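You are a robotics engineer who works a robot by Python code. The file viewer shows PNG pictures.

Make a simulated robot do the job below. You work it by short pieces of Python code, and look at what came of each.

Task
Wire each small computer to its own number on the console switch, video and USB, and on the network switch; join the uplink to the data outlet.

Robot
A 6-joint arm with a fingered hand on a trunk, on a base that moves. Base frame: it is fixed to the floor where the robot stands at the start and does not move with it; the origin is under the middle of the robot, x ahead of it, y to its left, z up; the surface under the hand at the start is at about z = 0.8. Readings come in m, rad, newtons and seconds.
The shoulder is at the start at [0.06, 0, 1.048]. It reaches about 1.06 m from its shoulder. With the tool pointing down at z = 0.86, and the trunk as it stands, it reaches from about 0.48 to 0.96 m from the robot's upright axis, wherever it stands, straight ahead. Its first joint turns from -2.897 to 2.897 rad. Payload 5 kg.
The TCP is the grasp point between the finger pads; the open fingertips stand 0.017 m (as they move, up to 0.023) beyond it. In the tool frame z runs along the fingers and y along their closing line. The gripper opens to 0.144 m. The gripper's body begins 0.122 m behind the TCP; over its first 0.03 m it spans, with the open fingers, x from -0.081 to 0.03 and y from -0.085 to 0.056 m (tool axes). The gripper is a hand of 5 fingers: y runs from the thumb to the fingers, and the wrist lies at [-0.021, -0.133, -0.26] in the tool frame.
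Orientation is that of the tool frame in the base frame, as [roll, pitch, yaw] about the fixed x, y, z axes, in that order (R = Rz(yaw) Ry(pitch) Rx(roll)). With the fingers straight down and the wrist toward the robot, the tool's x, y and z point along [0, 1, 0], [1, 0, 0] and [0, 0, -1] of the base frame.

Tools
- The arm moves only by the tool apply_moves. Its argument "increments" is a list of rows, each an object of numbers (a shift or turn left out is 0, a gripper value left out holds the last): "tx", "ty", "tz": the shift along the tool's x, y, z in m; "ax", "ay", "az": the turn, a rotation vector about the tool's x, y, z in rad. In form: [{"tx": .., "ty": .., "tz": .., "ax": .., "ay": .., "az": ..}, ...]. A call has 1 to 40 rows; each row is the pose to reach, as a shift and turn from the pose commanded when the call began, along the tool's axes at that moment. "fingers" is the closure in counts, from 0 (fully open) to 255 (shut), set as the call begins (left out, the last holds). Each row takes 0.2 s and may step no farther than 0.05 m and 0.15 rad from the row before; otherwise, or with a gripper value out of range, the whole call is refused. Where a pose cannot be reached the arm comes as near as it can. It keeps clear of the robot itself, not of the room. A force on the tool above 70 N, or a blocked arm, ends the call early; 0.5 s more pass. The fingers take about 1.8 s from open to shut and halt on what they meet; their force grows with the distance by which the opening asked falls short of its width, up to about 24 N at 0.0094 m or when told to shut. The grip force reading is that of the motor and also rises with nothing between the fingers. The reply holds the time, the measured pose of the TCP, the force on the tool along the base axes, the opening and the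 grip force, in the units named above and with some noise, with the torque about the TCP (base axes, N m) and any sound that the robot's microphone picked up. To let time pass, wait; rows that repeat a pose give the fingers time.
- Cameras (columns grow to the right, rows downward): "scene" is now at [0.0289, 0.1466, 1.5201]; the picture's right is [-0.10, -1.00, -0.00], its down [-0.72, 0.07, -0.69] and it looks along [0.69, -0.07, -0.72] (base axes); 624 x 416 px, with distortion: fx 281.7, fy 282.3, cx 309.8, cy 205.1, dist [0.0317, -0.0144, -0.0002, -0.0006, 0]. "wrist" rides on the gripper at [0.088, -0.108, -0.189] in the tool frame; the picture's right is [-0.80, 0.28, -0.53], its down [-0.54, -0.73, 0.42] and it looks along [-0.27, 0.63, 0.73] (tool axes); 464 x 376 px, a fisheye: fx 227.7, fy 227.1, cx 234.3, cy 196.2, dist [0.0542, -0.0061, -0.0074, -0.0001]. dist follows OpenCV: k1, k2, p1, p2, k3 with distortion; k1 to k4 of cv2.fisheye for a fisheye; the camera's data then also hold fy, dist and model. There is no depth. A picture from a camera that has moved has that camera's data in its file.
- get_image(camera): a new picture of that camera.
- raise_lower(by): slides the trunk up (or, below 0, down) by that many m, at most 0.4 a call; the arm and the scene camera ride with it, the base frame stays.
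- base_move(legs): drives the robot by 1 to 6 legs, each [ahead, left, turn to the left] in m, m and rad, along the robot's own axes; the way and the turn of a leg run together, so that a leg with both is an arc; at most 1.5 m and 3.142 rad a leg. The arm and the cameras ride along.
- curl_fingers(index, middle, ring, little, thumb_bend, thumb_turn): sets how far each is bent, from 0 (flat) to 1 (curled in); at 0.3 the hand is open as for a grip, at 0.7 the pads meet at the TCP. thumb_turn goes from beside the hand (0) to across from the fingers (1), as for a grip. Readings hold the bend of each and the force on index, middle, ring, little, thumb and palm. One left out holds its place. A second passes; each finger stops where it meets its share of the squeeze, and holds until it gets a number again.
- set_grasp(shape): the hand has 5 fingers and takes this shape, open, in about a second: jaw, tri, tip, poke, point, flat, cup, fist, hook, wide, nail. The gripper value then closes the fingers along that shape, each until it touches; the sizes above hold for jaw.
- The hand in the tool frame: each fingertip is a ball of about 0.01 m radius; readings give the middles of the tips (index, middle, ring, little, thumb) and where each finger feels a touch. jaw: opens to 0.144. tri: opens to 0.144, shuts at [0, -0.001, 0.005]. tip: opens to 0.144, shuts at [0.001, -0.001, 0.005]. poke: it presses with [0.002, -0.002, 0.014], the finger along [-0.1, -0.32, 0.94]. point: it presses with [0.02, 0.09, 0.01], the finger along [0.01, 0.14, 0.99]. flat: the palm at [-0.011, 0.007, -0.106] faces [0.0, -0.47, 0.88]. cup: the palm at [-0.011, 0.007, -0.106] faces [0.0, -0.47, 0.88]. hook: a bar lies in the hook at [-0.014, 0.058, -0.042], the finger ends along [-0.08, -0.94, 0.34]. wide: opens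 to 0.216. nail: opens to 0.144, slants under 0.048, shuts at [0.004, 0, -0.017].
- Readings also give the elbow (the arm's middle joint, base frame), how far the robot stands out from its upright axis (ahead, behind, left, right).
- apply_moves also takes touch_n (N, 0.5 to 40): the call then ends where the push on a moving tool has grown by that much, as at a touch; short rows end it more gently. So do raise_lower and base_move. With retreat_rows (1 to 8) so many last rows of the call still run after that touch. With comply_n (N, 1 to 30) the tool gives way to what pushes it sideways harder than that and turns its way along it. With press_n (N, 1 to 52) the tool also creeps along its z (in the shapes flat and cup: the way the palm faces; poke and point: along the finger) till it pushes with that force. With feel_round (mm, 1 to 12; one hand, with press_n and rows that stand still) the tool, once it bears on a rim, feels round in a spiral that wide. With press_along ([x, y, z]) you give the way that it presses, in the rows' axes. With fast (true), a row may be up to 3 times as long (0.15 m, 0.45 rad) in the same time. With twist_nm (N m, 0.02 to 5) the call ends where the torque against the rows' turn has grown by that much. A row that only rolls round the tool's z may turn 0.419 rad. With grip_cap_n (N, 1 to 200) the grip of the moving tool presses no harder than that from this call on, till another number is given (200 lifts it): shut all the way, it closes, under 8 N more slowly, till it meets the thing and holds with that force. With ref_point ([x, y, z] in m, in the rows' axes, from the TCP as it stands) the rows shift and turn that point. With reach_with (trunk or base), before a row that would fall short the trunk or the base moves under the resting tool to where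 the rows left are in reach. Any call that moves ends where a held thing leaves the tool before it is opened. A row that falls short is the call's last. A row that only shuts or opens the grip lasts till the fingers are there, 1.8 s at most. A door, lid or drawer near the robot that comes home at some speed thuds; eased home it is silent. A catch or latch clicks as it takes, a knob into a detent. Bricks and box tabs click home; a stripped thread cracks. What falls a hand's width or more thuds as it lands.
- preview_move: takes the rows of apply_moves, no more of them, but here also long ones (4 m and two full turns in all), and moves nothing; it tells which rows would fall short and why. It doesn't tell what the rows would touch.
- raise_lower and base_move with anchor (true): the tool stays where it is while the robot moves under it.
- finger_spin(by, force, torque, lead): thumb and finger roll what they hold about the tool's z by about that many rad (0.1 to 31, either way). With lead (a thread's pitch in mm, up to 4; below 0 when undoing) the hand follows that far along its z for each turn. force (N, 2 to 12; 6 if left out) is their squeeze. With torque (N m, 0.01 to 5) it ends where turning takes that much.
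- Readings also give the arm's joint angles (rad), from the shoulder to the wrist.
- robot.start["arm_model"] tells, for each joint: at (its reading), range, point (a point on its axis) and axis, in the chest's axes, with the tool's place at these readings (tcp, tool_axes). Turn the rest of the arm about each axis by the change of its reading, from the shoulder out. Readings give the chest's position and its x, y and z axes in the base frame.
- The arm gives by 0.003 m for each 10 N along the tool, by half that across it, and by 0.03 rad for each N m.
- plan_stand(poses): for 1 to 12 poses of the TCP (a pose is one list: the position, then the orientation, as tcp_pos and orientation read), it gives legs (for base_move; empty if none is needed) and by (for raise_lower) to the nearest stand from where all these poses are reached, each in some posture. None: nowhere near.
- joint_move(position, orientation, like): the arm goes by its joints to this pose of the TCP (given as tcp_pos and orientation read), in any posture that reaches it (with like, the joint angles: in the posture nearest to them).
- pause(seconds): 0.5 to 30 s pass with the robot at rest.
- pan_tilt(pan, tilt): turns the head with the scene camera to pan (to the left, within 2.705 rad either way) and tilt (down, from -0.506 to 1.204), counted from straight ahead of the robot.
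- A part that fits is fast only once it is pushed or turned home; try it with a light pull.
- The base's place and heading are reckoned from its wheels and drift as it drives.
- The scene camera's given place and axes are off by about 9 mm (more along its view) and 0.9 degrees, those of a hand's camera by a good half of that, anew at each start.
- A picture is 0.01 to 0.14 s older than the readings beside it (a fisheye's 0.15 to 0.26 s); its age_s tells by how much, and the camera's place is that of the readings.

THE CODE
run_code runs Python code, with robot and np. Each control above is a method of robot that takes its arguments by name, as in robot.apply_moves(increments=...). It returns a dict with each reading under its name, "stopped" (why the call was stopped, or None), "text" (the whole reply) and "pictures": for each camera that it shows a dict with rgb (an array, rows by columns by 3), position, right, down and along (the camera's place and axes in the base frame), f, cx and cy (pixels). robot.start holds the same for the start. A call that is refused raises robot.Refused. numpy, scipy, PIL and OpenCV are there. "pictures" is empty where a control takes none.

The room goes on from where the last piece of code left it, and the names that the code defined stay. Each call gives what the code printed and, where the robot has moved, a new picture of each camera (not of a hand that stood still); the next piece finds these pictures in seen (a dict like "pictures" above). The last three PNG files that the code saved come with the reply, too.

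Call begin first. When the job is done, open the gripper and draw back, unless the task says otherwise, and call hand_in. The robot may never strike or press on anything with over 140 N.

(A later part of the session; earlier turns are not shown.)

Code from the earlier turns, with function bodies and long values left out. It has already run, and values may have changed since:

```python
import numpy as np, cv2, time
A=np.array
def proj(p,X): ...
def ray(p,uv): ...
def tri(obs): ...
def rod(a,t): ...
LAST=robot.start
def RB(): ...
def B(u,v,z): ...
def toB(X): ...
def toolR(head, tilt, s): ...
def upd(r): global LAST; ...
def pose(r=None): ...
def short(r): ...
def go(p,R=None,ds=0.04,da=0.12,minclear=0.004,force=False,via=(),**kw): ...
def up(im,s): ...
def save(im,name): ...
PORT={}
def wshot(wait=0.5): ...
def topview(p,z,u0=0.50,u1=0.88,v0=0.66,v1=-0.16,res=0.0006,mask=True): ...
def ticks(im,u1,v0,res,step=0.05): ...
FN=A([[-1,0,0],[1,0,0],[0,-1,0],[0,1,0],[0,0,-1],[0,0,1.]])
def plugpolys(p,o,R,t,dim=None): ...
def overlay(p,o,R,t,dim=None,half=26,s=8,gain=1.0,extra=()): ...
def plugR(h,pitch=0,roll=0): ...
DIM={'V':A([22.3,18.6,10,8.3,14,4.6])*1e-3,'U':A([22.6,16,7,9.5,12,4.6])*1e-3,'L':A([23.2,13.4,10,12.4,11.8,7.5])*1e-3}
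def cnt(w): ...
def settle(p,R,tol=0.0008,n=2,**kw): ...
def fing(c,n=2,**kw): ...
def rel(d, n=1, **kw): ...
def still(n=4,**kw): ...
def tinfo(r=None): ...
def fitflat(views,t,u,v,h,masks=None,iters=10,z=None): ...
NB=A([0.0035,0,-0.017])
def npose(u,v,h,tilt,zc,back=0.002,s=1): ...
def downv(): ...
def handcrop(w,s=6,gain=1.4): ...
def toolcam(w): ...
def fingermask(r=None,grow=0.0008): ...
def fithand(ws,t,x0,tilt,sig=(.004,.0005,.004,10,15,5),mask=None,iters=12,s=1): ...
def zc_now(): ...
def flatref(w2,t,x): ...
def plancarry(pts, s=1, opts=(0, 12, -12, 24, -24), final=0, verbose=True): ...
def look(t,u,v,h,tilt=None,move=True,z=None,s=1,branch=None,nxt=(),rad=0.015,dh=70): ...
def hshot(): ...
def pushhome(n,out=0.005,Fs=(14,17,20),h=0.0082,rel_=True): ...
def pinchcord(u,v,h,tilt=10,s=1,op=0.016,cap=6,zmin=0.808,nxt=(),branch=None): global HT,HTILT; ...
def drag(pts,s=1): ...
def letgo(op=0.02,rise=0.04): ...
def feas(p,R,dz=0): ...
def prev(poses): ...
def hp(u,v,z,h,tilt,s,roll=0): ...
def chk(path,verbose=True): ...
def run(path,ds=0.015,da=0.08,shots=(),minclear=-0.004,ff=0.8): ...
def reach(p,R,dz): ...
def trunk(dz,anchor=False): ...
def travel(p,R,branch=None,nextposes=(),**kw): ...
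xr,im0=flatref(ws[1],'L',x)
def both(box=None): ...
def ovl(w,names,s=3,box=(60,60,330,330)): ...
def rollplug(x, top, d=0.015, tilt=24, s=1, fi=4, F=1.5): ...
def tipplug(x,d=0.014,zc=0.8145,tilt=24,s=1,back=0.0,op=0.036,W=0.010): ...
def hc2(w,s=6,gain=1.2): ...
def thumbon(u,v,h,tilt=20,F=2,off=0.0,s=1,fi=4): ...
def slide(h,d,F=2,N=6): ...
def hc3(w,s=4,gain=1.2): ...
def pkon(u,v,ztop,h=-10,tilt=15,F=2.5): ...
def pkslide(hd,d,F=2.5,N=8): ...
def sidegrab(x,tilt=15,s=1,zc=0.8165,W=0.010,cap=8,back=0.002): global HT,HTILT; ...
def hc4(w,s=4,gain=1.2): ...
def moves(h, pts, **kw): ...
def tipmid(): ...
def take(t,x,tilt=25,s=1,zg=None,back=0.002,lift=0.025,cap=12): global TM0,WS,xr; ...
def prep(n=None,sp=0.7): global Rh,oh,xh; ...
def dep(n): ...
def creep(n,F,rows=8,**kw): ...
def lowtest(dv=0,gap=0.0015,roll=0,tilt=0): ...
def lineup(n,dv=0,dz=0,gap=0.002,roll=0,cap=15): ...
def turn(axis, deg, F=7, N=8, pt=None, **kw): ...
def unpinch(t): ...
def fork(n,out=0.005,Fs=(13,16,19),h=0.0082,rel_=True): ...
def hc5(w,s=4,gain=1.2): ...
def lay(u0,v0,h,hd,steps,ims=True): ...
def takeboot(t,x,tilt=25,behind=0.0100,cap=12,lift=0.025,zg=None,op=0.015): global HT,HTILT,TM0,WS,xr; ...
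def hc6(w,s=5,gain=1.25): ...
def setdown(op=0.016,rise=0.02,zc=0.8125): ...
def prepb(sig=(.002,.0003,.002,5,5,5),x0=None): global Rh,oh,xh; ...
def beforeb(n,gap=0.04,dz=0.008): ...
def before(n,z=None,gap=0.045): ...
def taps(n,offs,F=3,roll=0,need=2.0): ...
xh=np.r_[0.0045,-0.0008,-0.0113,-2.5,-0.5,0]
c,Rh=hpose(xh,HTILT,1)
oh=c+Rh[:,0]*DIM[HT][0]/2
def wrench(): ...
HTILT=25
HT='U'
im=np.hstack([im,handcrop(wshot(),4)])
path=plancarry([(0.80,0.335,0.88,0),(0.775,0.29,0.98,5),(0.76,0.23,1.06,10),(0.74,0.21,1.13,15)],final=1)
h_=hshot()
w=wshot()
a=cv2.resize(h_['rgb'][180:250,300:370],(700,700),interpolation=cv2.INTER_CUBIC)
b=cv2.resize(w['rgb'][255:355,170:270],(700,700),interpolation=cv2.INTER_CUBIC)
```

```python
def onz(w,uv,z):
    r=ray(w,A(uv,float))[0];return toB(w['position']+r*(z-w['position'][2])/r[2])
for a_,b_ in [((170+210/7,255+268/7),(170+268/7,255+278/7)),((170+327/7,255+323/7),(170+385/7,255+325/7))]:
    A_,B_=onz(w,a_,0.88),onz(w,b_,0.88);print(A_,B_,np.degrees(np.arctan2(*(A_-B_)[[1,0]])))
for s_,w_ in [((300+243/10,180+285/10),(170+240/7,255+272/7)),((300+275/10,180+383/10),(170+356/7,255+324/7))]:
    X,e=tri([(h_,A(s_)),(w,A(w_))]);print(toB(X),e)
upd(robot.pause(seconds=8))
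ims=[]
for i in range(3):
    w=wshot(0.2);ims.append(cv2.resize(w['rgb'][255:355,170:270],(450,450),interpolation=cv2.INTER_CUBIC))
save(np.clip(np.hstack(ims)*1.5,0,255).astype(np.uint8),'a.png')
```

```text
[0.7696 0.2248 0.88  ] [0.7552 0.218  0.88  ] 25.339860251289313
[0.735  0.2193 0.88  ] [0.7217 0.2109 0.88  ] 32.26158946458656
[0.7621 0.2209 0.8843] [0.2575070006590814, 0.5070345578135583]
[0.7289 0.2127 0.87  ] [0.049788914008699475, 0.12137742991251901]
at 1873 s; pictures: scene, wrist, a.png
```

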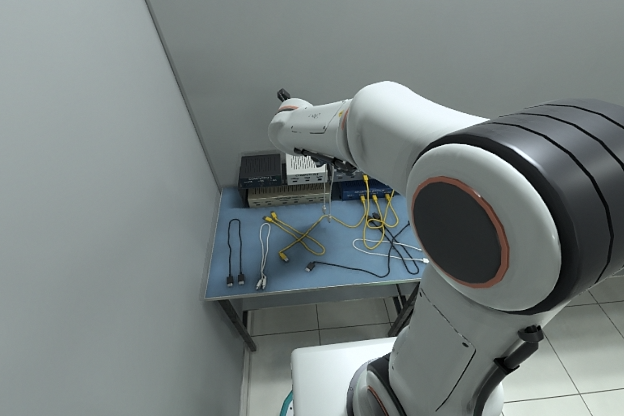

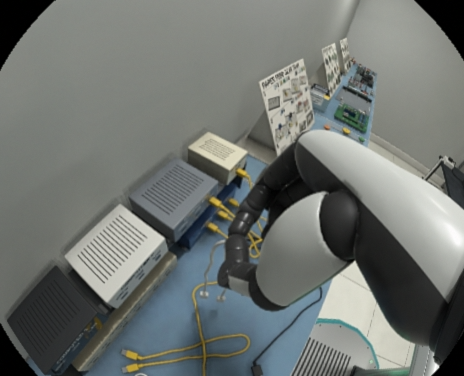

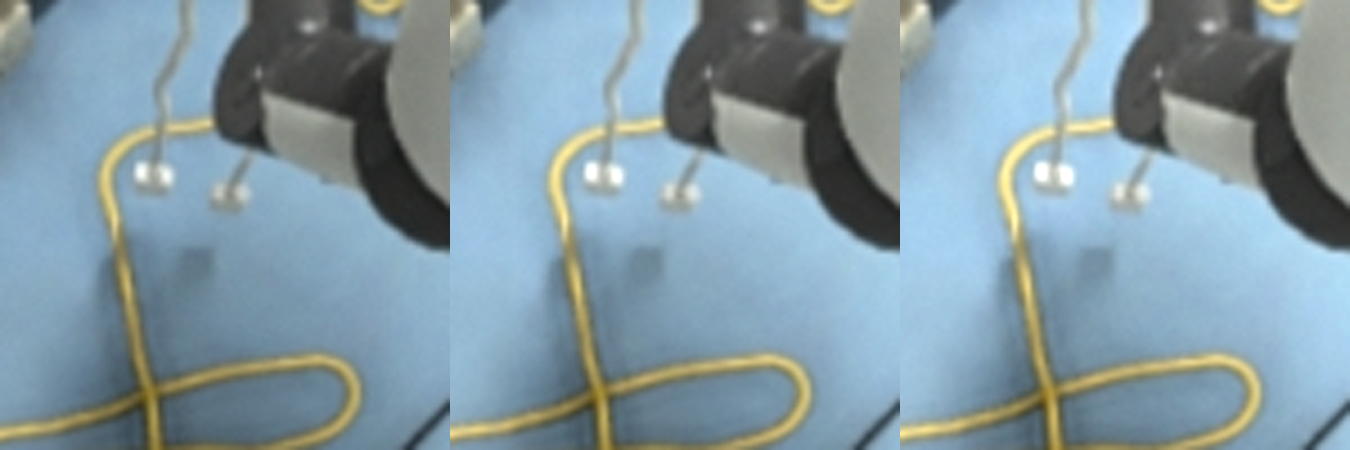

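```python
pts=[(0.676,0.215,1.13,15),(0.676,0.215,1.088,15),(0.678,0.195,1.078,15),(0.682,0.17,1.060,15),(0.684,0.14,1.03,15)]
path=[npose(u,v,h,25,z,back=0) for u,v,z,h in pts];print(chk(path))
go(*path[0],ds=0.006,minclear=-0.004);upd(robot.pause(seconds=4))
ims=[]
for p,R in path[1:]:
    go(p,R,ds=0.004,minclear=-0.004);w=wshot();h_=hshot()
    c=proj(w,B(0.68,0.2,0.81)[None])[0].astype(int);c2=proj(h_,B(0.68,0.2,0.81)[None])[0].astype(int)
    ims.append(np.vstack([cv2.resize(np.pad(w['rgb'],((50,50),(50,50),(0,0)))[c[1]:c[1]+100,c[0]:c[0]+100],(350,350),interpolation=cv2.INTER_CUBIC),cv2.resize(h_['rgb'][c2[1]-35:c2[1]+35,c2[0]-35:c2[0]+35],(350,350),interpolation=cv2.INTER_CUBIC)]))
save(np.hstack(ims),'a.png')
```

```text
True [-0.18  0.04  0.    2.37  2.11 -0.77 -0.29] (0.19426399391011429, 'rack', 0) 0.08 every row is in reach

True
at 1892 s; pictures: scene, wrist, a.png
```

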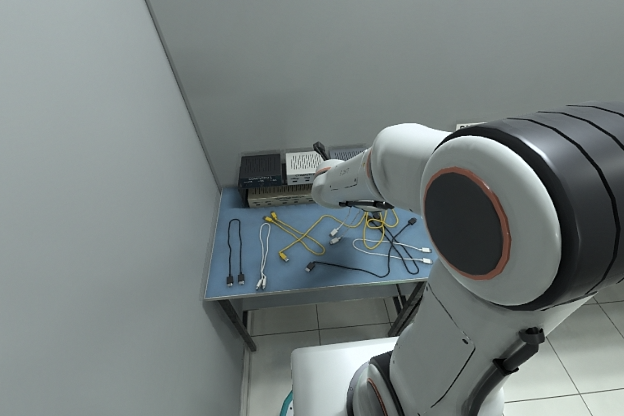

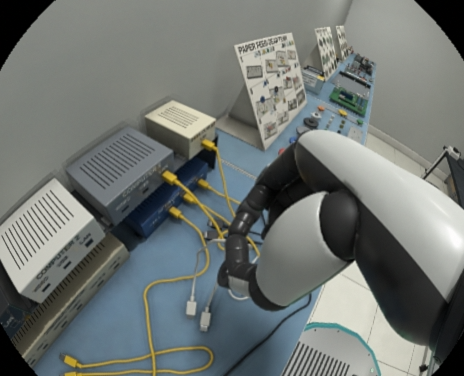

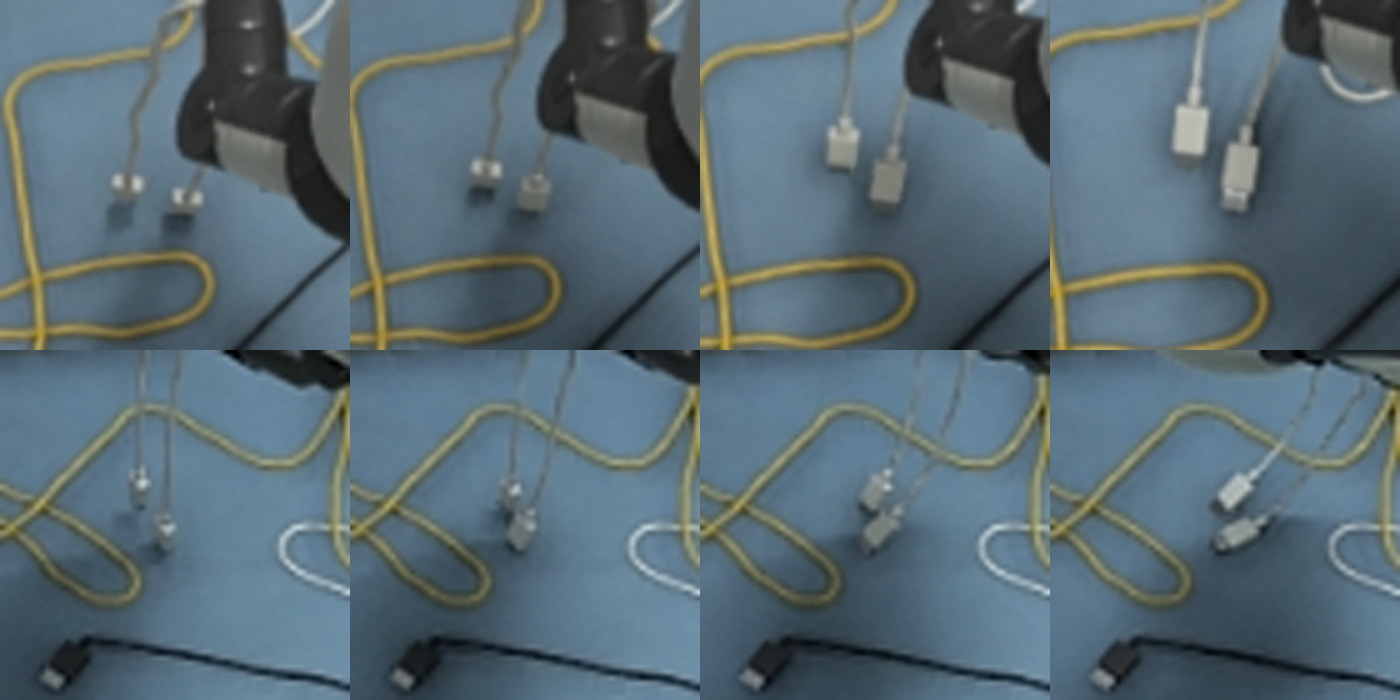

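```python
pts=[(0.675,0.105,0.98,20),(0.655,0.07,0.92,30),(0.63,0.04,0.865,40),(0.615,0.025,0.83,45)]
path=[npose(u,v,h,25,z,back=0) for u,v,z,h in pts];ok=chk(path)
if ok:
    run(path,ds=0.006,ff=-1);letgo(0.02,0.05)
    x,im,w=look('U',0.662,0.195,115,tilt=25,branch=-1);save(im,'a.png')
```

```text
True [ 0.51  0.56  0.    2.52 -0.03 -0.81  0.89] (0.047304632339219575, 'table', 1) 0.31 every row is in reach

0 B[0.6787 0.1061 0.963 ] F[ 0.  -0.4  0.5] w0.0003 ff4.3 st=None  0.0 []
1 B[0.6587 0.0737 0.9039] F[ 0.3 -0.6  0.7] w0.0003 ff3.7 st=None  0.0 []
2 B[0.6338 0.041  0.849 ] F[-0.  -0.2  0. ] w0.0003 ff3.9 st=None  0.1 []
3 B[0.6187 0.0277 0.8115] F[ 0.4 -0.5  0. ] w0.0003 ff3.5 st=None  0.1 []
plug [  0.6778   0.1953 117.4039] coarse [  0.678   0.197 105.   ] 0.64 [0.401, 0.674, 0.0, 2.084, -1.511, -0.864, 1.447]
at 1908 s; pictures: scene, wrist, a.png
```

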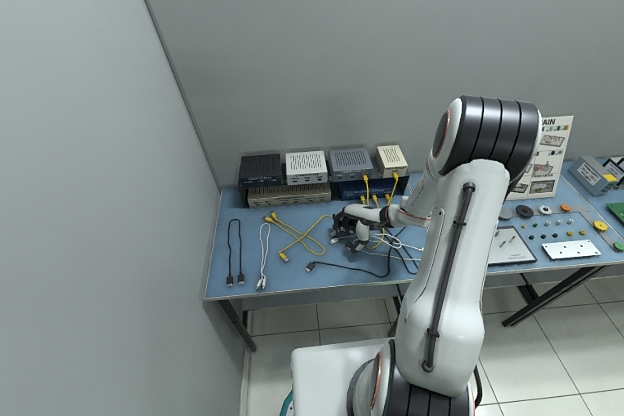

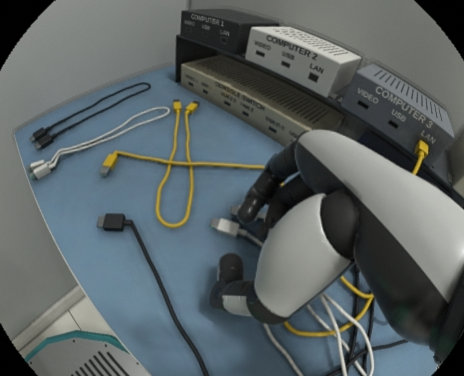

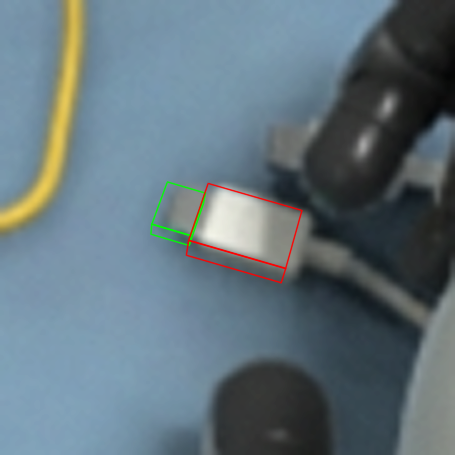

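```python
go(*npose(0.675+0.015,0.195-0.045,115,25,0.86));w=wshot()
x,(o,Rp)=fitflat([w],'U',0.679,0.193,117,masks=[fingermask()]);print(x)
save(np.hstack([overlay(w,o,Rp,'U',gain=1.3,half=45,s=6),cv2.resize(ticks(topview(w,0.806,0.62,0.76,0.26,0.12,0.0003),0.76,0.26,0.0003),(546,546))]),'a.png')
```

```text
[  0.6784   0.1928 117.5164]
at 1909 s; pictures: scene, wrist, a.png
```

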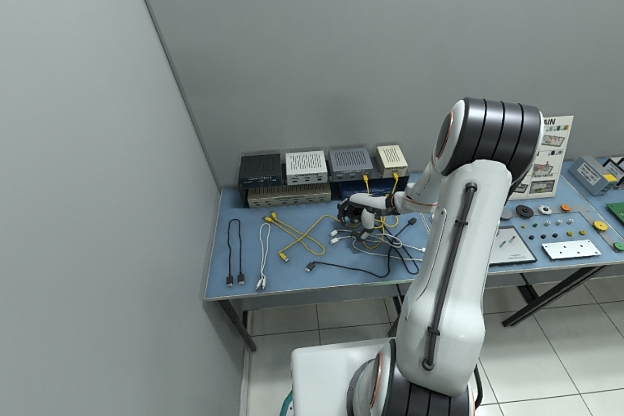

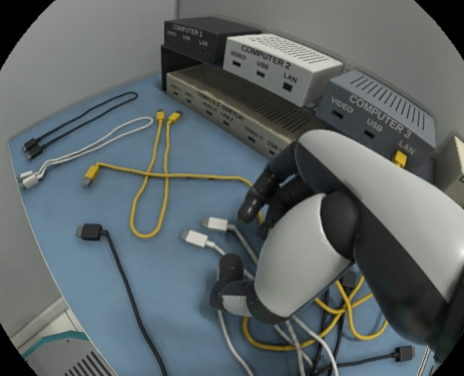

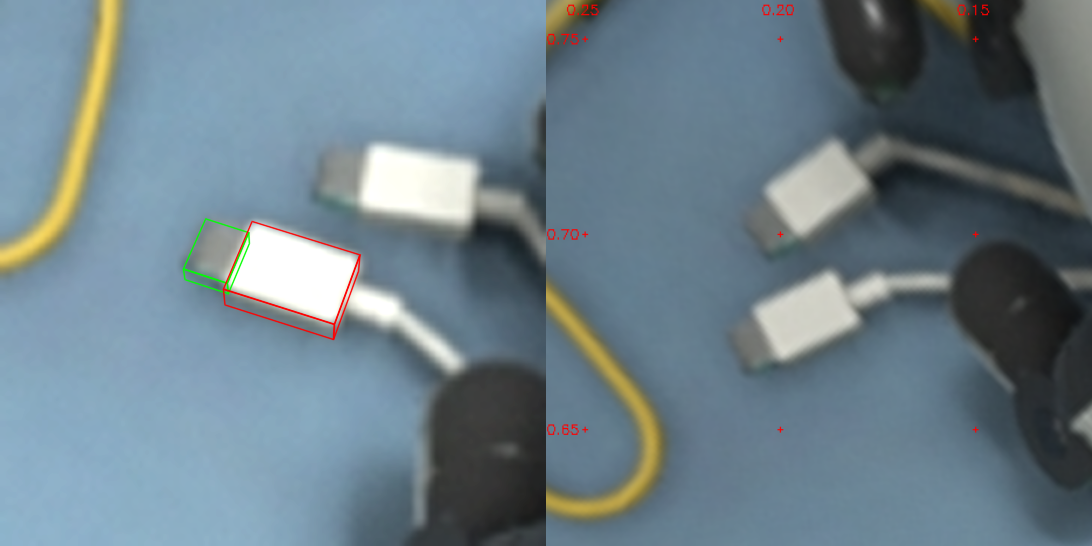

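```python
def pslide(t,x,to,side=-90,tilt=15,F=2.5,N=10):
    # shut tips in line with the plug, pressing on its top; slide to pose `to`
    global HTILT
    HTILT=tilt;h=x[2]+side;zt=0.80+DIM[t][2]+0.011
    p,R=npose(x[0],x[1],h,tilt,zt+0.012,back=0);p=p+plugR(h)[:,1]*-0.0015
    travel(p,R,fingers=255,grip_cap_n=4,nextposes=[npose(to[0],to[1],to[2]+side,tilt,zt,back=0)],branch=-1);still(4);settle(p,R)
    rel([0,0,-0.014],n=8,touch_n=1.5);still(4,press_n=F,press_along=downv());print('on zc %.4f'%zc_now(),tinfo());w1=wshot()
    p0,R0=pose();d=R0.T@(RB()@A([to[0]-x[0],to[1]-x[1],0]));a=R0.T@A([0,0,np.radians(to[2]-x[2])])
    rows=[dict(tx=float(d[0]*k/N),ty=float(d[1]*k/N),tz=float(d[2]*k/N),ax=float(a[0]*k/N),ay=float(a[1]*k/N),az=float(a[2]*k/N)) for k in range(1,N+1)]
    r=upd(robot.apply_moves(increments=rows,ref_point=[float(c) for c in NB],press_n=F,press_along=downv()));print(short(r),tinfo());w2=wshot()
    rel([0,0,0.025],n=3);return np.hstack([handcrop(w_,4) for w_ in (w1,w2,wshot())])
im=pslide('U',x,(0.655,0.185,100));save(im,'a.png')
```

```text
on zc 0.8180 ff[0.1, 0.0, 0.0, 0.0, 0.0, 0.0] tipI[0.0054, 0.0067, -0.0161] tipT[0.0033, -0.0118, -0.0182] touchINone touchTNone
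B[0.657  0.1839 0.7984] F[-1.  -0.8 -0.5] w0.0000 ff4.1 st=None  ff[0.0, 0.0, 0.0, 0.0, 0.0, 0.1] tipI[0.0052, 0.006, -0.016] tipT[0.0033, -0.0118, -0.0182] touchINone touchTNone
at 1922 s; pictures: scene, wrist, a.png
```

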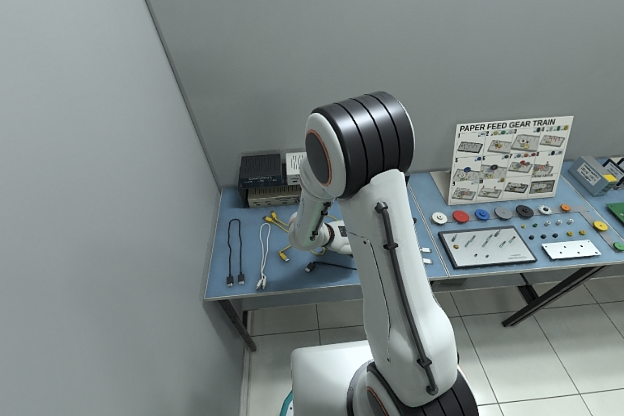

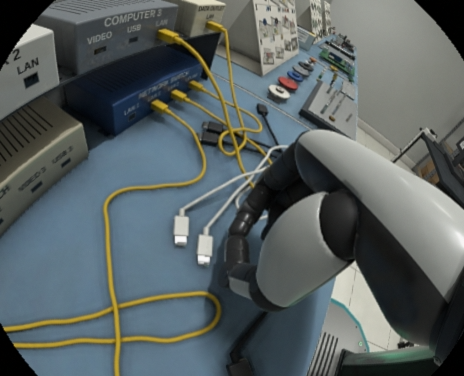

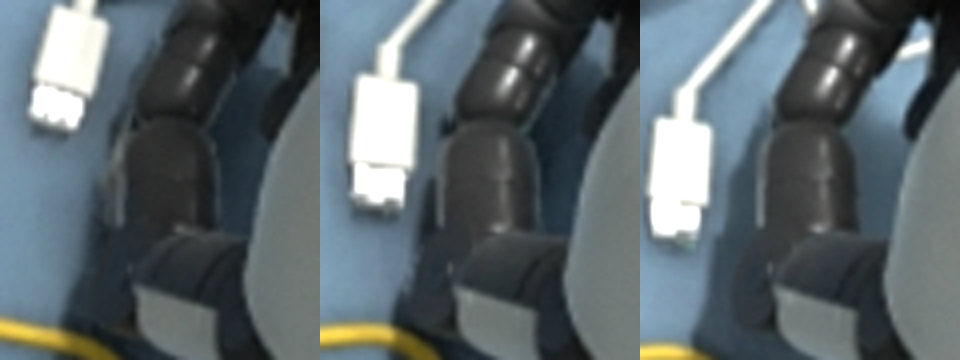

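```python
IB=A([0.005,0.007,-0.016])
def islide(uv,to,h,ztop=0.807,tilt=15,roll=12,F=2.5,N=10):
    R=rod(plugR(h)[:,0],np.radians(roll))@toolR(h,tilt,1);p=B(uv[0],uv[1],ztop+0.022)-R@IB
    travel(p,R,fingers=255,grip_cap_n=4,branch=-1);still(3);settle(p,R)
    rel([0,0,-0.016],n=8,touch_n=1.5);still(5,press_n=F,press_along=downv());print('on z %.4f'%toB(pose()[0]+pose()[1]@IB)[2],tinfo(),LAST.get('mean force'));w1=wshot()
    r=rel([to[0]-uv[0],to[1]-uv[1],0],n=N,press_n=F,press_along=downv());print(short(r),tinfo());w2=wshot()
    rel([0,0,0.025],n=3);return np.hstack([handcrop(w_,4) for w_ in (w1,w2,wshot())])
im=islide((0.6795,0.191),(0.653,0.183),15);save(im,'a.png')
```

```text
on z 0.8187 ff[0.0, 0.0, 0.0, 0.0, 0.0, 0.1] tipI[0.005, 0.0064, -0.0162] tipT[0.0033, -0.0118, -0.0182] touchINone touchTNone [-0.13, -0.15, 2.38]
B[0.6499 0.1924 0.7994] F[0.4 0.9 0.1] w0.0000 ff3.8 st=None  ff[0.1, 0.0, 0.0, 0.0, 0.0, 0.0] tipI[0.005, 0.0064, -0.0162] tipT[0.0033, -0.0118, -0.0182] touchINone touchTNone
at 1933 s; pictures: scene, wrist, a.png
```

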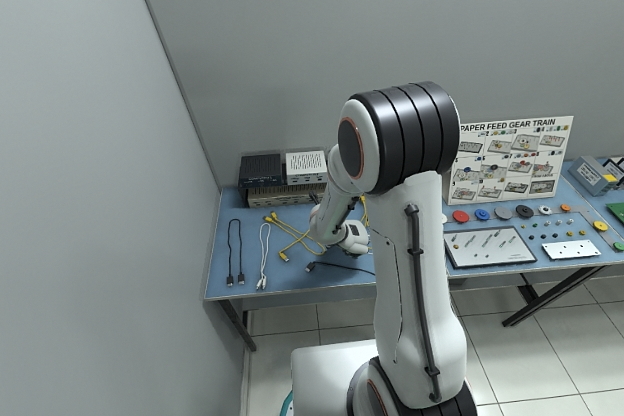

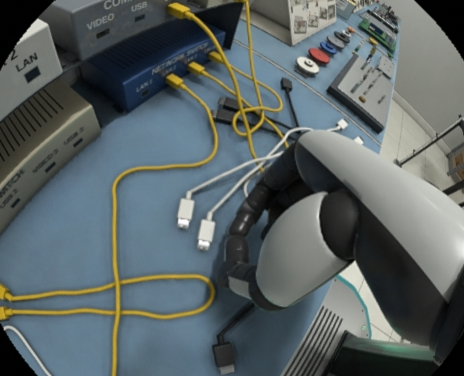

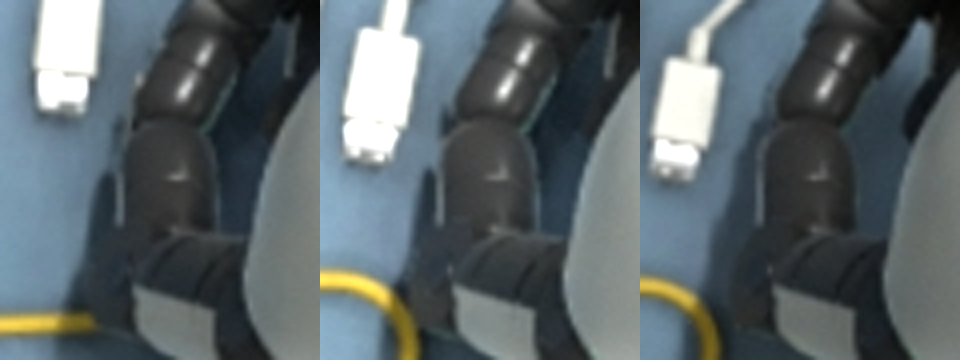

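```python
HTILT=25
p,R=npose(*x,25,0.835,back=-0.024);travel(p,R,branch=-1,fingers=cnt(0.024),grip_cap_n=200);still(3);settle(p,R)
rel([0,0,-(zc_now()-0.8135)],n=8,touch_n=2.5);print(zc_now(),tinfo());w0=wshot()
moves(x[2],[(-0.003*k,0,0) for k in range(1,10)]);print(short(LAST),tinfo());w1=wshot()
fing(cnt(0.036),n=4);w2=wshot()
save(np.hstack([handcrop(w_,4) for w_ in (w0,w1,w2)]),'a.png')
```

```text
0.814495656770299 ff[0.0, 0.0, 0.0, 0.0, 0.0, 0.1] tipI[0.0029, 0.0228, -0.0165] tipT[0.0032, -0.0242, -0.0178] touchINone touchTNone
B[0.679  0.1927 0.7955] F[0.  0.  0.7] w0.0247 ff0.1 st=None  ff[0.5, 0.0, 0.0, 0.1, 0.1, 0.0] tipI[0.0029, 0.0228, -0.0165] tipT[0.0032, -0.0242, -0.0178] touchI[-0.0067, 0.0308, -0.0141] touchTNone
at 1946 s; pictures: scene, wrist, a.png
```

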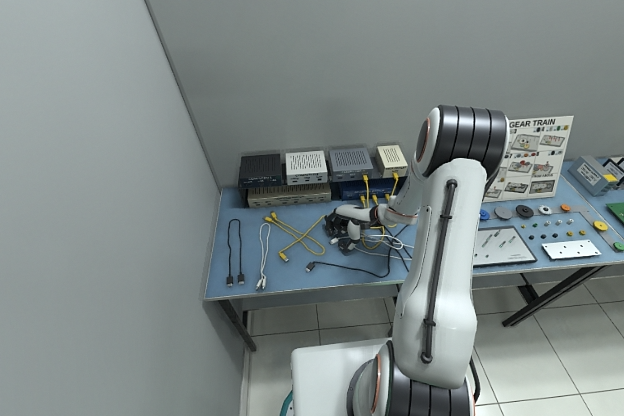

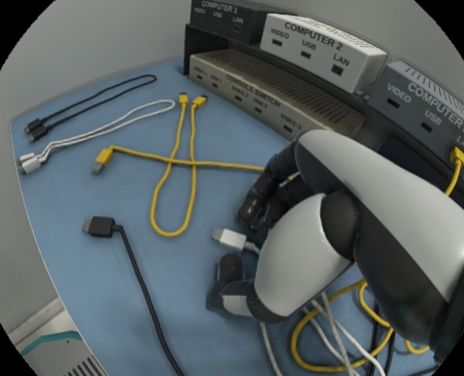

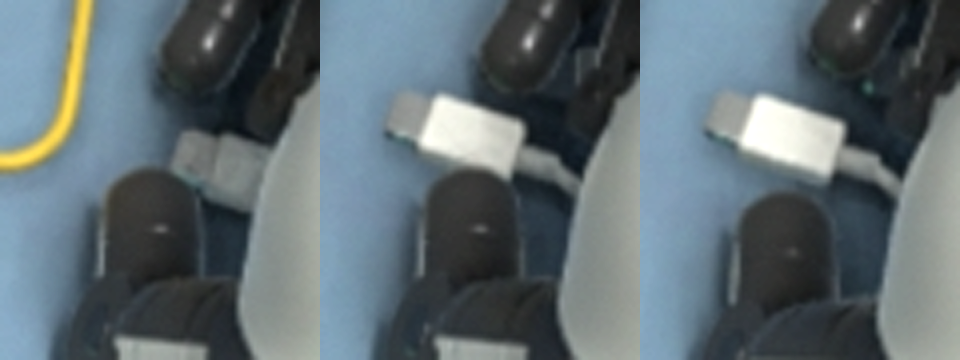

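```python
def takehere(t,x,cap=14,lift=0.025,F=2.5):
    global HT,xr,TM0,WS
    HT=t
    r=still(4,press_n=F,press_along=downv(),fingers=cnt(DIM[t][1]+0.008));print('down zc %.4f'%zc_now(),tinfo());w1=wshot()
    r=still(10,fingers=255,grip_cap_n=cap,press_n=F,press_along=downv());print('shut zc %.4f'%zc_now(),short(r),tinfo());w2=wshot();TM0=tipmid()
    r=rel([0,0,lift],n=max(2,int(lift/0.005)));r=still(3);print('up',short(r),tinfo());WS=(w1,w2,wshot())
    im=np.hstack([handcrop(w_,4) for w_ in WS]);xr,im0=flatref(w2,t,x);return np.hstack([im,cv2.resize(im0,(360,360))])
moves(x[2],[(0.001,0,0)]);im=takehere('U',x);save(im,'a.png')
```

```text
down zc 0.8119 ff[1.0, 0.1, 0.0, 0.1, 3.7, 0.1] tipI[0.0049, 0.0226, -0.0161] tipT[0.0027, -0.0237, -0.018] touchI[-0.0037, 0.016, -0.0071] touchT[-0.0015, -0.0157, -0.0071]
shut zc 0.8112 B[0.6801 0.1928 0.7943] F[ 0.3 -0.3  3.1] w0.0104 ff13.5 st=None  ff[12.4, 0.0, 0.0, 0.0, 13.7, 0.0] tipI[0.0053, 0.0142, -0.0162] tipT[0.0036, -0.018, -0.0181] touchI[0.0014, 0.0067, -0.011] touchT[-0.0004, -0.0097, -0.0098]
up B[0.6793 0.1949 0.8173] F[-0.3  0.1 -0.5] w0.0090 ff7.4 st=None  ff[4.8, 0.0, 0.0, 0.0, 5.3, 0.0] tipI[0.0059, 0.014, -0.0161] tipT[0.0036, -0.018, -0.0181] touchI[0.0005, 0.0065, -0.0092] touchT[-0.0002, -0.0104, -0.0102]
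flatref [ 0.0046 -0.0013 -0.0092  3.2108 -0.082   0.1328]
at 1954 s; pictures: scene, wrist, a.png
```

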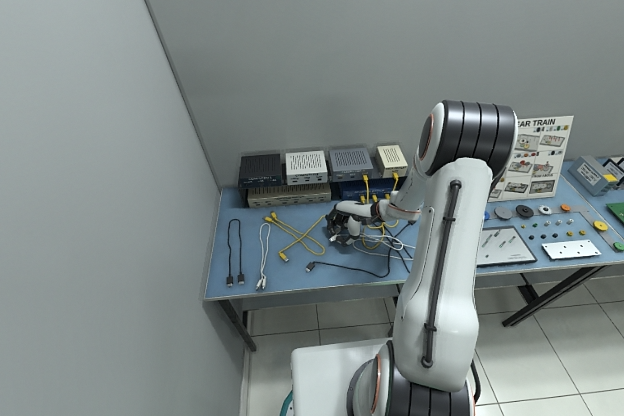

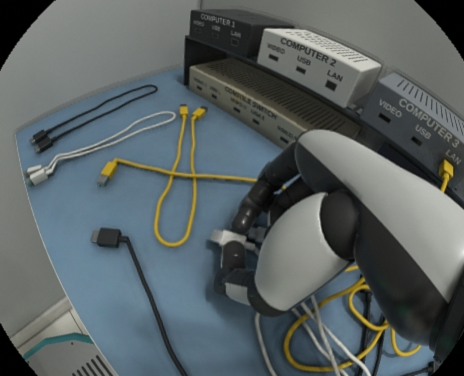

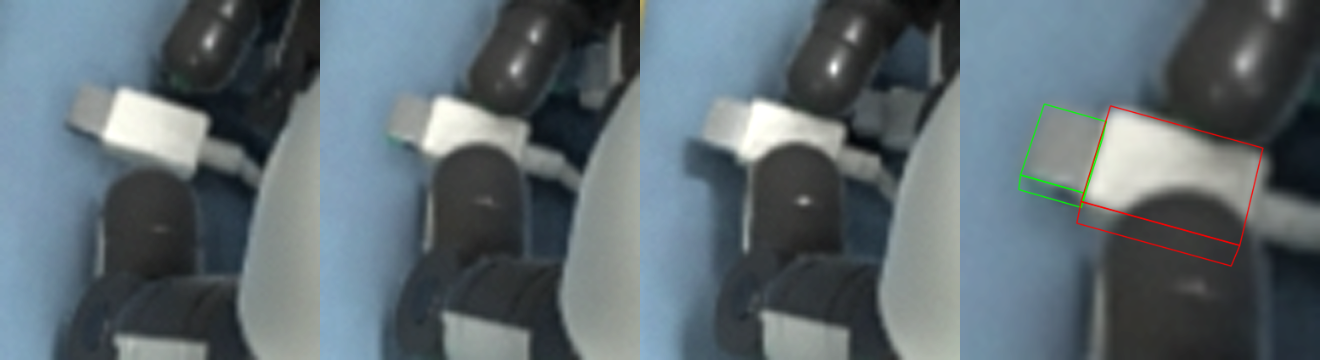

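```python
def prep(n=None,sp=3,sy=1.2):
    global xh,oh,Rh
    ws=[wshot(0.3),wshot(0.3)];y=(xr[1]+TM0[1])/2+tipmid()[1]-TM0[1]
    xh,sd,(oh,Rh)=fithand(ws,HT,np.r_[xr[0],y,xr[2],xr[3],xr[4],0],HTILT,sig=(.002,.00008,.002,sy,sp,0.3));print('hand',np.round(xh,4),'ref',np.round(xr,4),'w',LAST['width'],tinfo())
    return overlay(toolcam(ws[-1]),oh,Rh,HT,gain=1.3)
n='K3U';im1=prep(n);r=still(10);im2=prep(n)
path=plancarry([(0.69,0.20,0.86,90),(0.72,0.215,0.86,40),before(n,z=0.845)])
save(np.hstack([im1,im2]),'a.png')
```

```text
hand [ 0.0042 -0.0016 -0.0078  2.8487 -1.8636 -0.0808] ref [ 0.0046 -0.0013 -0.0092  3.2108 -0.082   0.1328] w 0.009 ff[4.8, 0.0, 0.1, 0.1, 5.3, 0.1] tipI[0.0059, 0.014, -0.0161] tipT[0.0036, -0.018, -0.0181] touchI[-0.0003, 0.0075, -0.0088] touchT[-0.0001, -0.0101, -0.0104]
hand [ 0.0042 -0.0016 -0.0078  2.7902 -1.9829 -0.0787] ref [ 0.0046 -0.0013 -0.0092  3.2108 -0.082   0.1328] w 0.009 ff[4.9, 0.0, 0.0, 0.1, 5.3, 0.1] tipI[0.0059, 0.014, -0.0161] tipT[0.0036, -0.018, -0.0181] touchI[0.0007, 0.0068, -0.009] touchT[0.0004, -0.0101, -0.0099]
plan 0.45 [-0.35  0.78  0.    1.84  2.21 -0.97  0.18]
at 1958 s; pictures: scene, wrist, a.png
```

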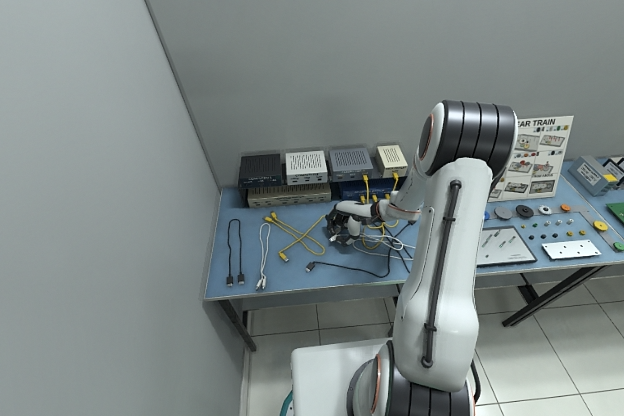

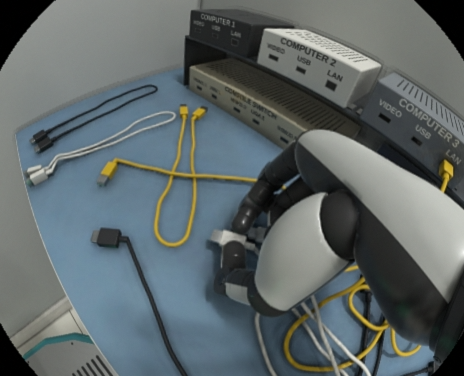

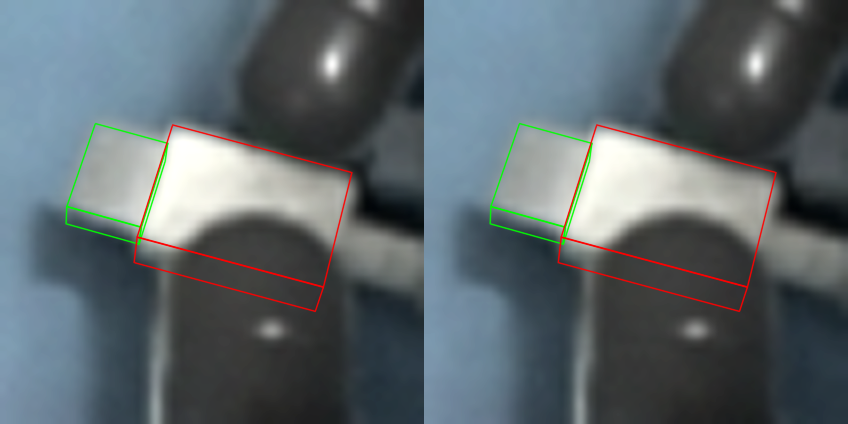

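```python
run(path,ds=0.01,da=0.06,shots=(2,));im=prep(n);save(im,'b.png')
```

```text
0 B[0.6901 0.2032 0.8458] F[-0.1 -0.  -0.5] w0.0087 ff6.6 st=None  8.7 []
1 B[0.7229 0.2184 0.841 ] F[-0.2 -0.3  0. ] w0.0081 ff6.2 st=None  11.2 []
2 B[0.7882 0.2168 0.8289] F[ 0.6 -0.  -0.2] w0.0082 ff5.9 st=None  5.3 []
hand [ 0.0029 -0.0017 -0.0089  5.5653  6.2007  0.0017] ref [ 0.0046 -0.0013 -0.0092  3.2108 -0.082   0.1328] w 0.0082 ff[5.3, 0.0, 0.0, 0.1, 6.1, 0.0] tipI[0.004, 0.0134, -0.0149] tipT[0.0035, -0.0177, -0.0176] touchI[-0.0014, 0.0068, -0.0082] touchT[-0.001, -0.0086, -0.0081]
at 1969 s; pictures: scene, wrist, a.png, b.png
```

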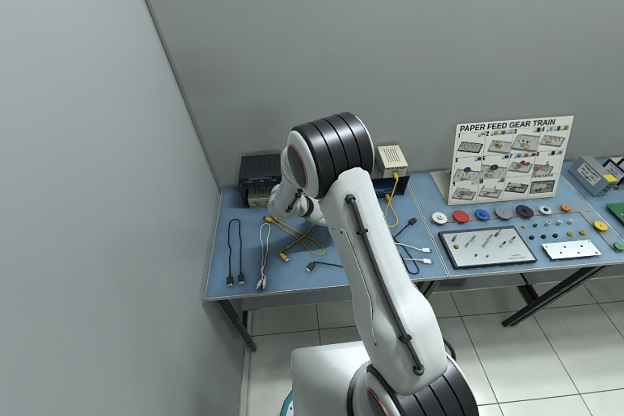

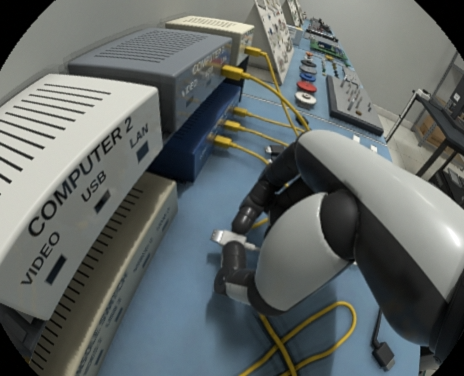

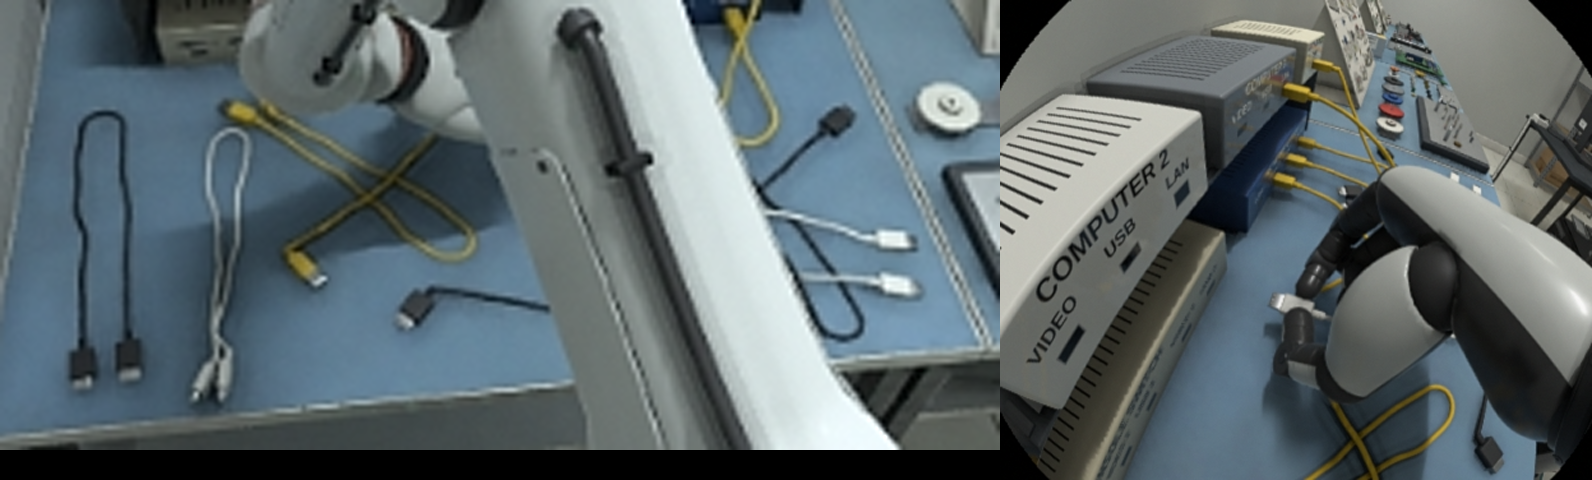

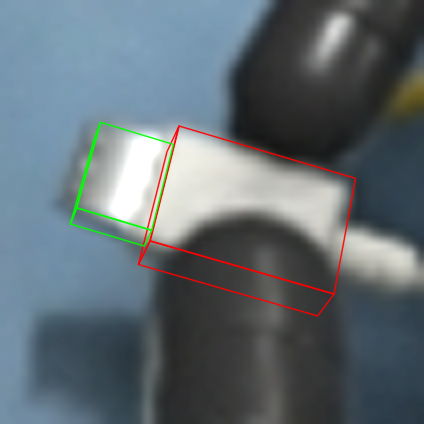

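```python
def level(n,u=0.824,F=3,dv=0):
    global xr,TM0
    b=toB(PORT[n]);go(*npose(u,b[1]+dv,-xr[3],HTILT,0.822,back=0.002),ds=0.008,minclear=-0.004);w0=wshot()
    rel([0,0,0.8145-zc_now()],n=5);still(8,press_n=F,press_along=downv());print('zc %.4f'%zc_now(),tinfo(),LAST['width']);w=wshot();TM0=tipmid()
    c=toB(pose()[0]+pose()[1]@NB);xr,im=flatref(w,HT,(c[0]+0.002,c[1],0))
    return np.hstack([handcrop(w0,4),handcrop(w,4),cv2.resize(im,(360,360))])
save(level(n),'a.png')
```

```text
zc 0.8150 ff[11.3, 0.0, 0.0, 0.0, 12.4, 0.1] tipI[0.0053, 0.0139, -0.0162] tipT[0.0035, -0.0177, -0.0176] touchI[-0.001, 0.0071, -0.0081] touchT[-0.0016, -0.0091, -0.0075] 0.0086
flatref [-0.0005  0.0003 -0.0073  1.3493  0.0299 -0.148 ]
at 1975 s; pictures: scene, wrist, a.png
```

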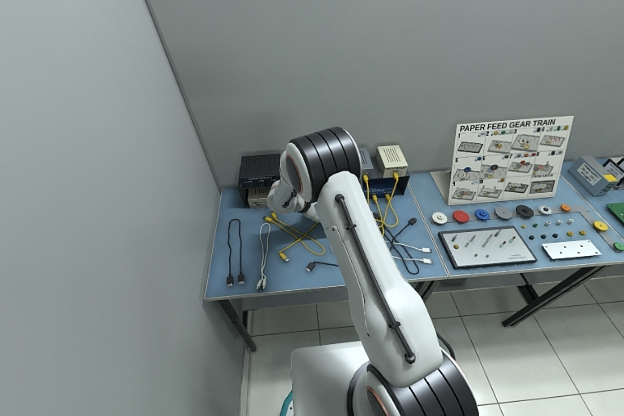

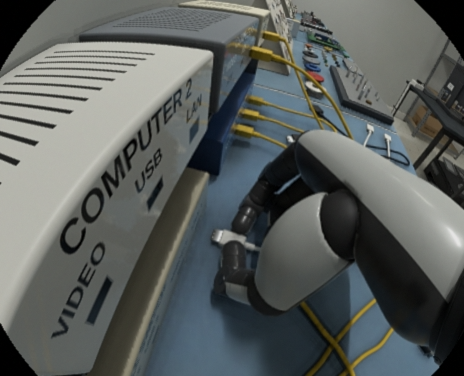

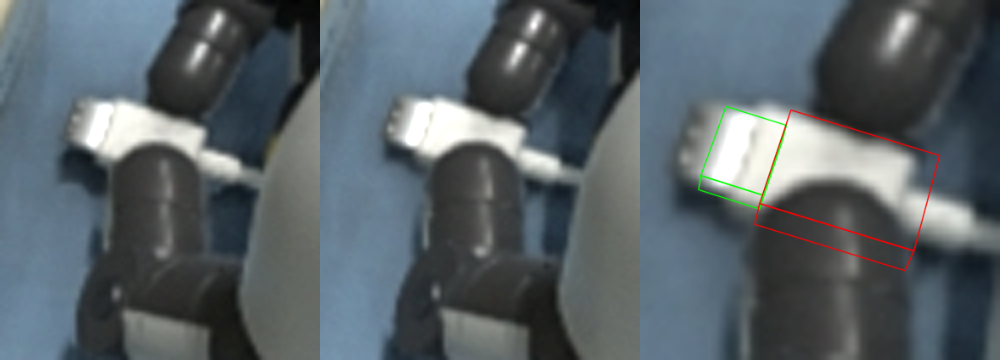

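```python
r=still(5,fingers=cnt(0.023),grip_cap_n=200);r=still(5,press_n=2,press_along=downv());print(zc_now(),tinfo());w=wshot();save(up(handcrop(w,4),2),'a.png')
```

```text
0.8120917244163885 ff[0.2, 0.0, 0.0, 0.0, 1.9, 0.0] tipI[0.0037, 0.0226, -0.0156] tipT[0.0031, -0.0232, -0.017] touchINone touchT[-0.0018, -0.0183, -0.0071]
at 1978 s; pictures: scene, wrist, a.png
```

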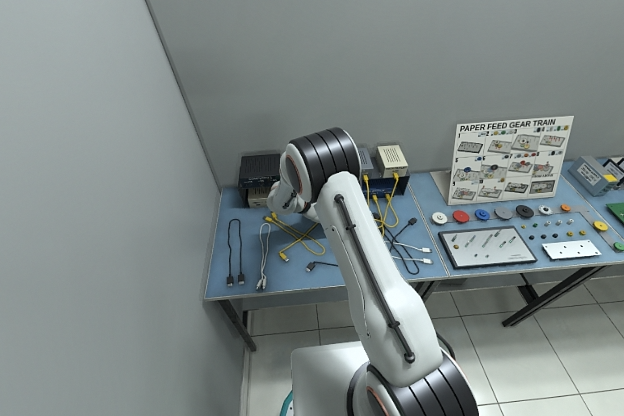

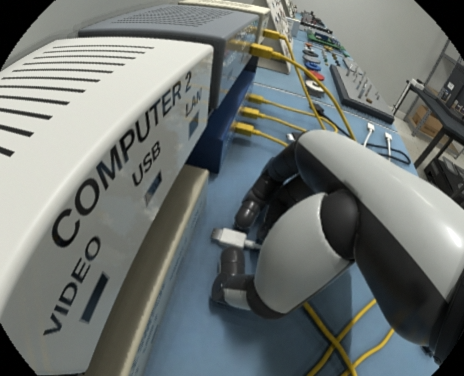

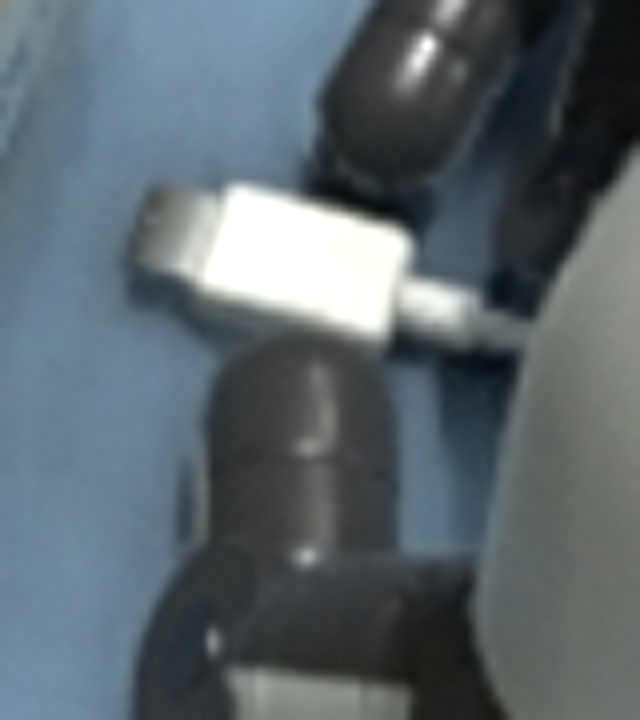

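```python
_plugpolys0=plugpolys
def plugpolys(p,o,R,t,dim=None):
    d=DIM[t] if dim is None else dim;pol=_plugpolys0(p,o,R,t,dim);c=R.T@(p['position']-o)
    if c[2]<0: return pol
    ftop=[f for f in range(6) if FN[f][2]>0.5][0];out=[]
    for l,uv in pol:
        out.append((l,uv))
        if l==7+ftop:
            L=d[3]-0.0003
            for k in range(1,4):
                V=A([[L*k/4,-d[4]/2,d[5]/2],[L,-d[4]/2,d[5]/2],[L,d[4]/2,d[5]/2],[L*k/4,d[4]/2,d[5]/2]]);out.append((13+k,proj(p,o+V@R.T)))
    return out
c=toB(pose()[0]+pose()[1]@NB);x,(o,Rp)=fitflat([w],'U',c[0]+0.002,c[1],0,masks=[fingermask()]);print(c,x);im0=overlay(w,o,Rp,'U',gain=1.1)
im=takehere('U',x,lift=0.014);save(np.hstack([cv2.resize(im0,(360,360)),im]),'a.png')
```

```text
[0.8216 0.2158 0.8121] [0.8266 0.2156 1.3163]
down zc 0.8123 ff[0.1, 0.0, 0.0, 0.0, 2.6, 0.1] tipI[0.004, 0.0233, -0.0164] tipT[0.0031, -0.0232, -0.017] touchINone touchT[-0.002, -0.0167, -0.0076]
shut zc 0.8115 B[0.8262 0.2159 0.7946] F[-1.2  0.9  3. ] w0.0107 ff13.8 st=None  ff[12.9, 0.0, 0.1, 0.0, 13.2, 0.1] tipI[0.0048, 0.0139, -0.0162] tipT[0.0039, -0.0169, -0.0186] touchI[0.0019, 0.0083, -0.0132] touchT[0.0009, -0.0092, -0.0135]
up B[0.8264 0.2153 0.8076] F[-0.4  0.3 -0.1] w0.0077 ff5.9 st=None  ff[6.1, 0.0, 0.0, 0.0, 5.4, 0.0] tipI[0.005, 0.0131, -0.0157] tipT[0.0043, -0.0169, -0.0182] touchI[0.0033, 0.006, -0.01] touchT[0.0051, -0.011, -0.0069]
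flatref [ 0.0056 -0.0002 -0.0091  7.7817 -0.0161 -0.1008]
at 1985 s; pictures: scene, wrist, a.png
```

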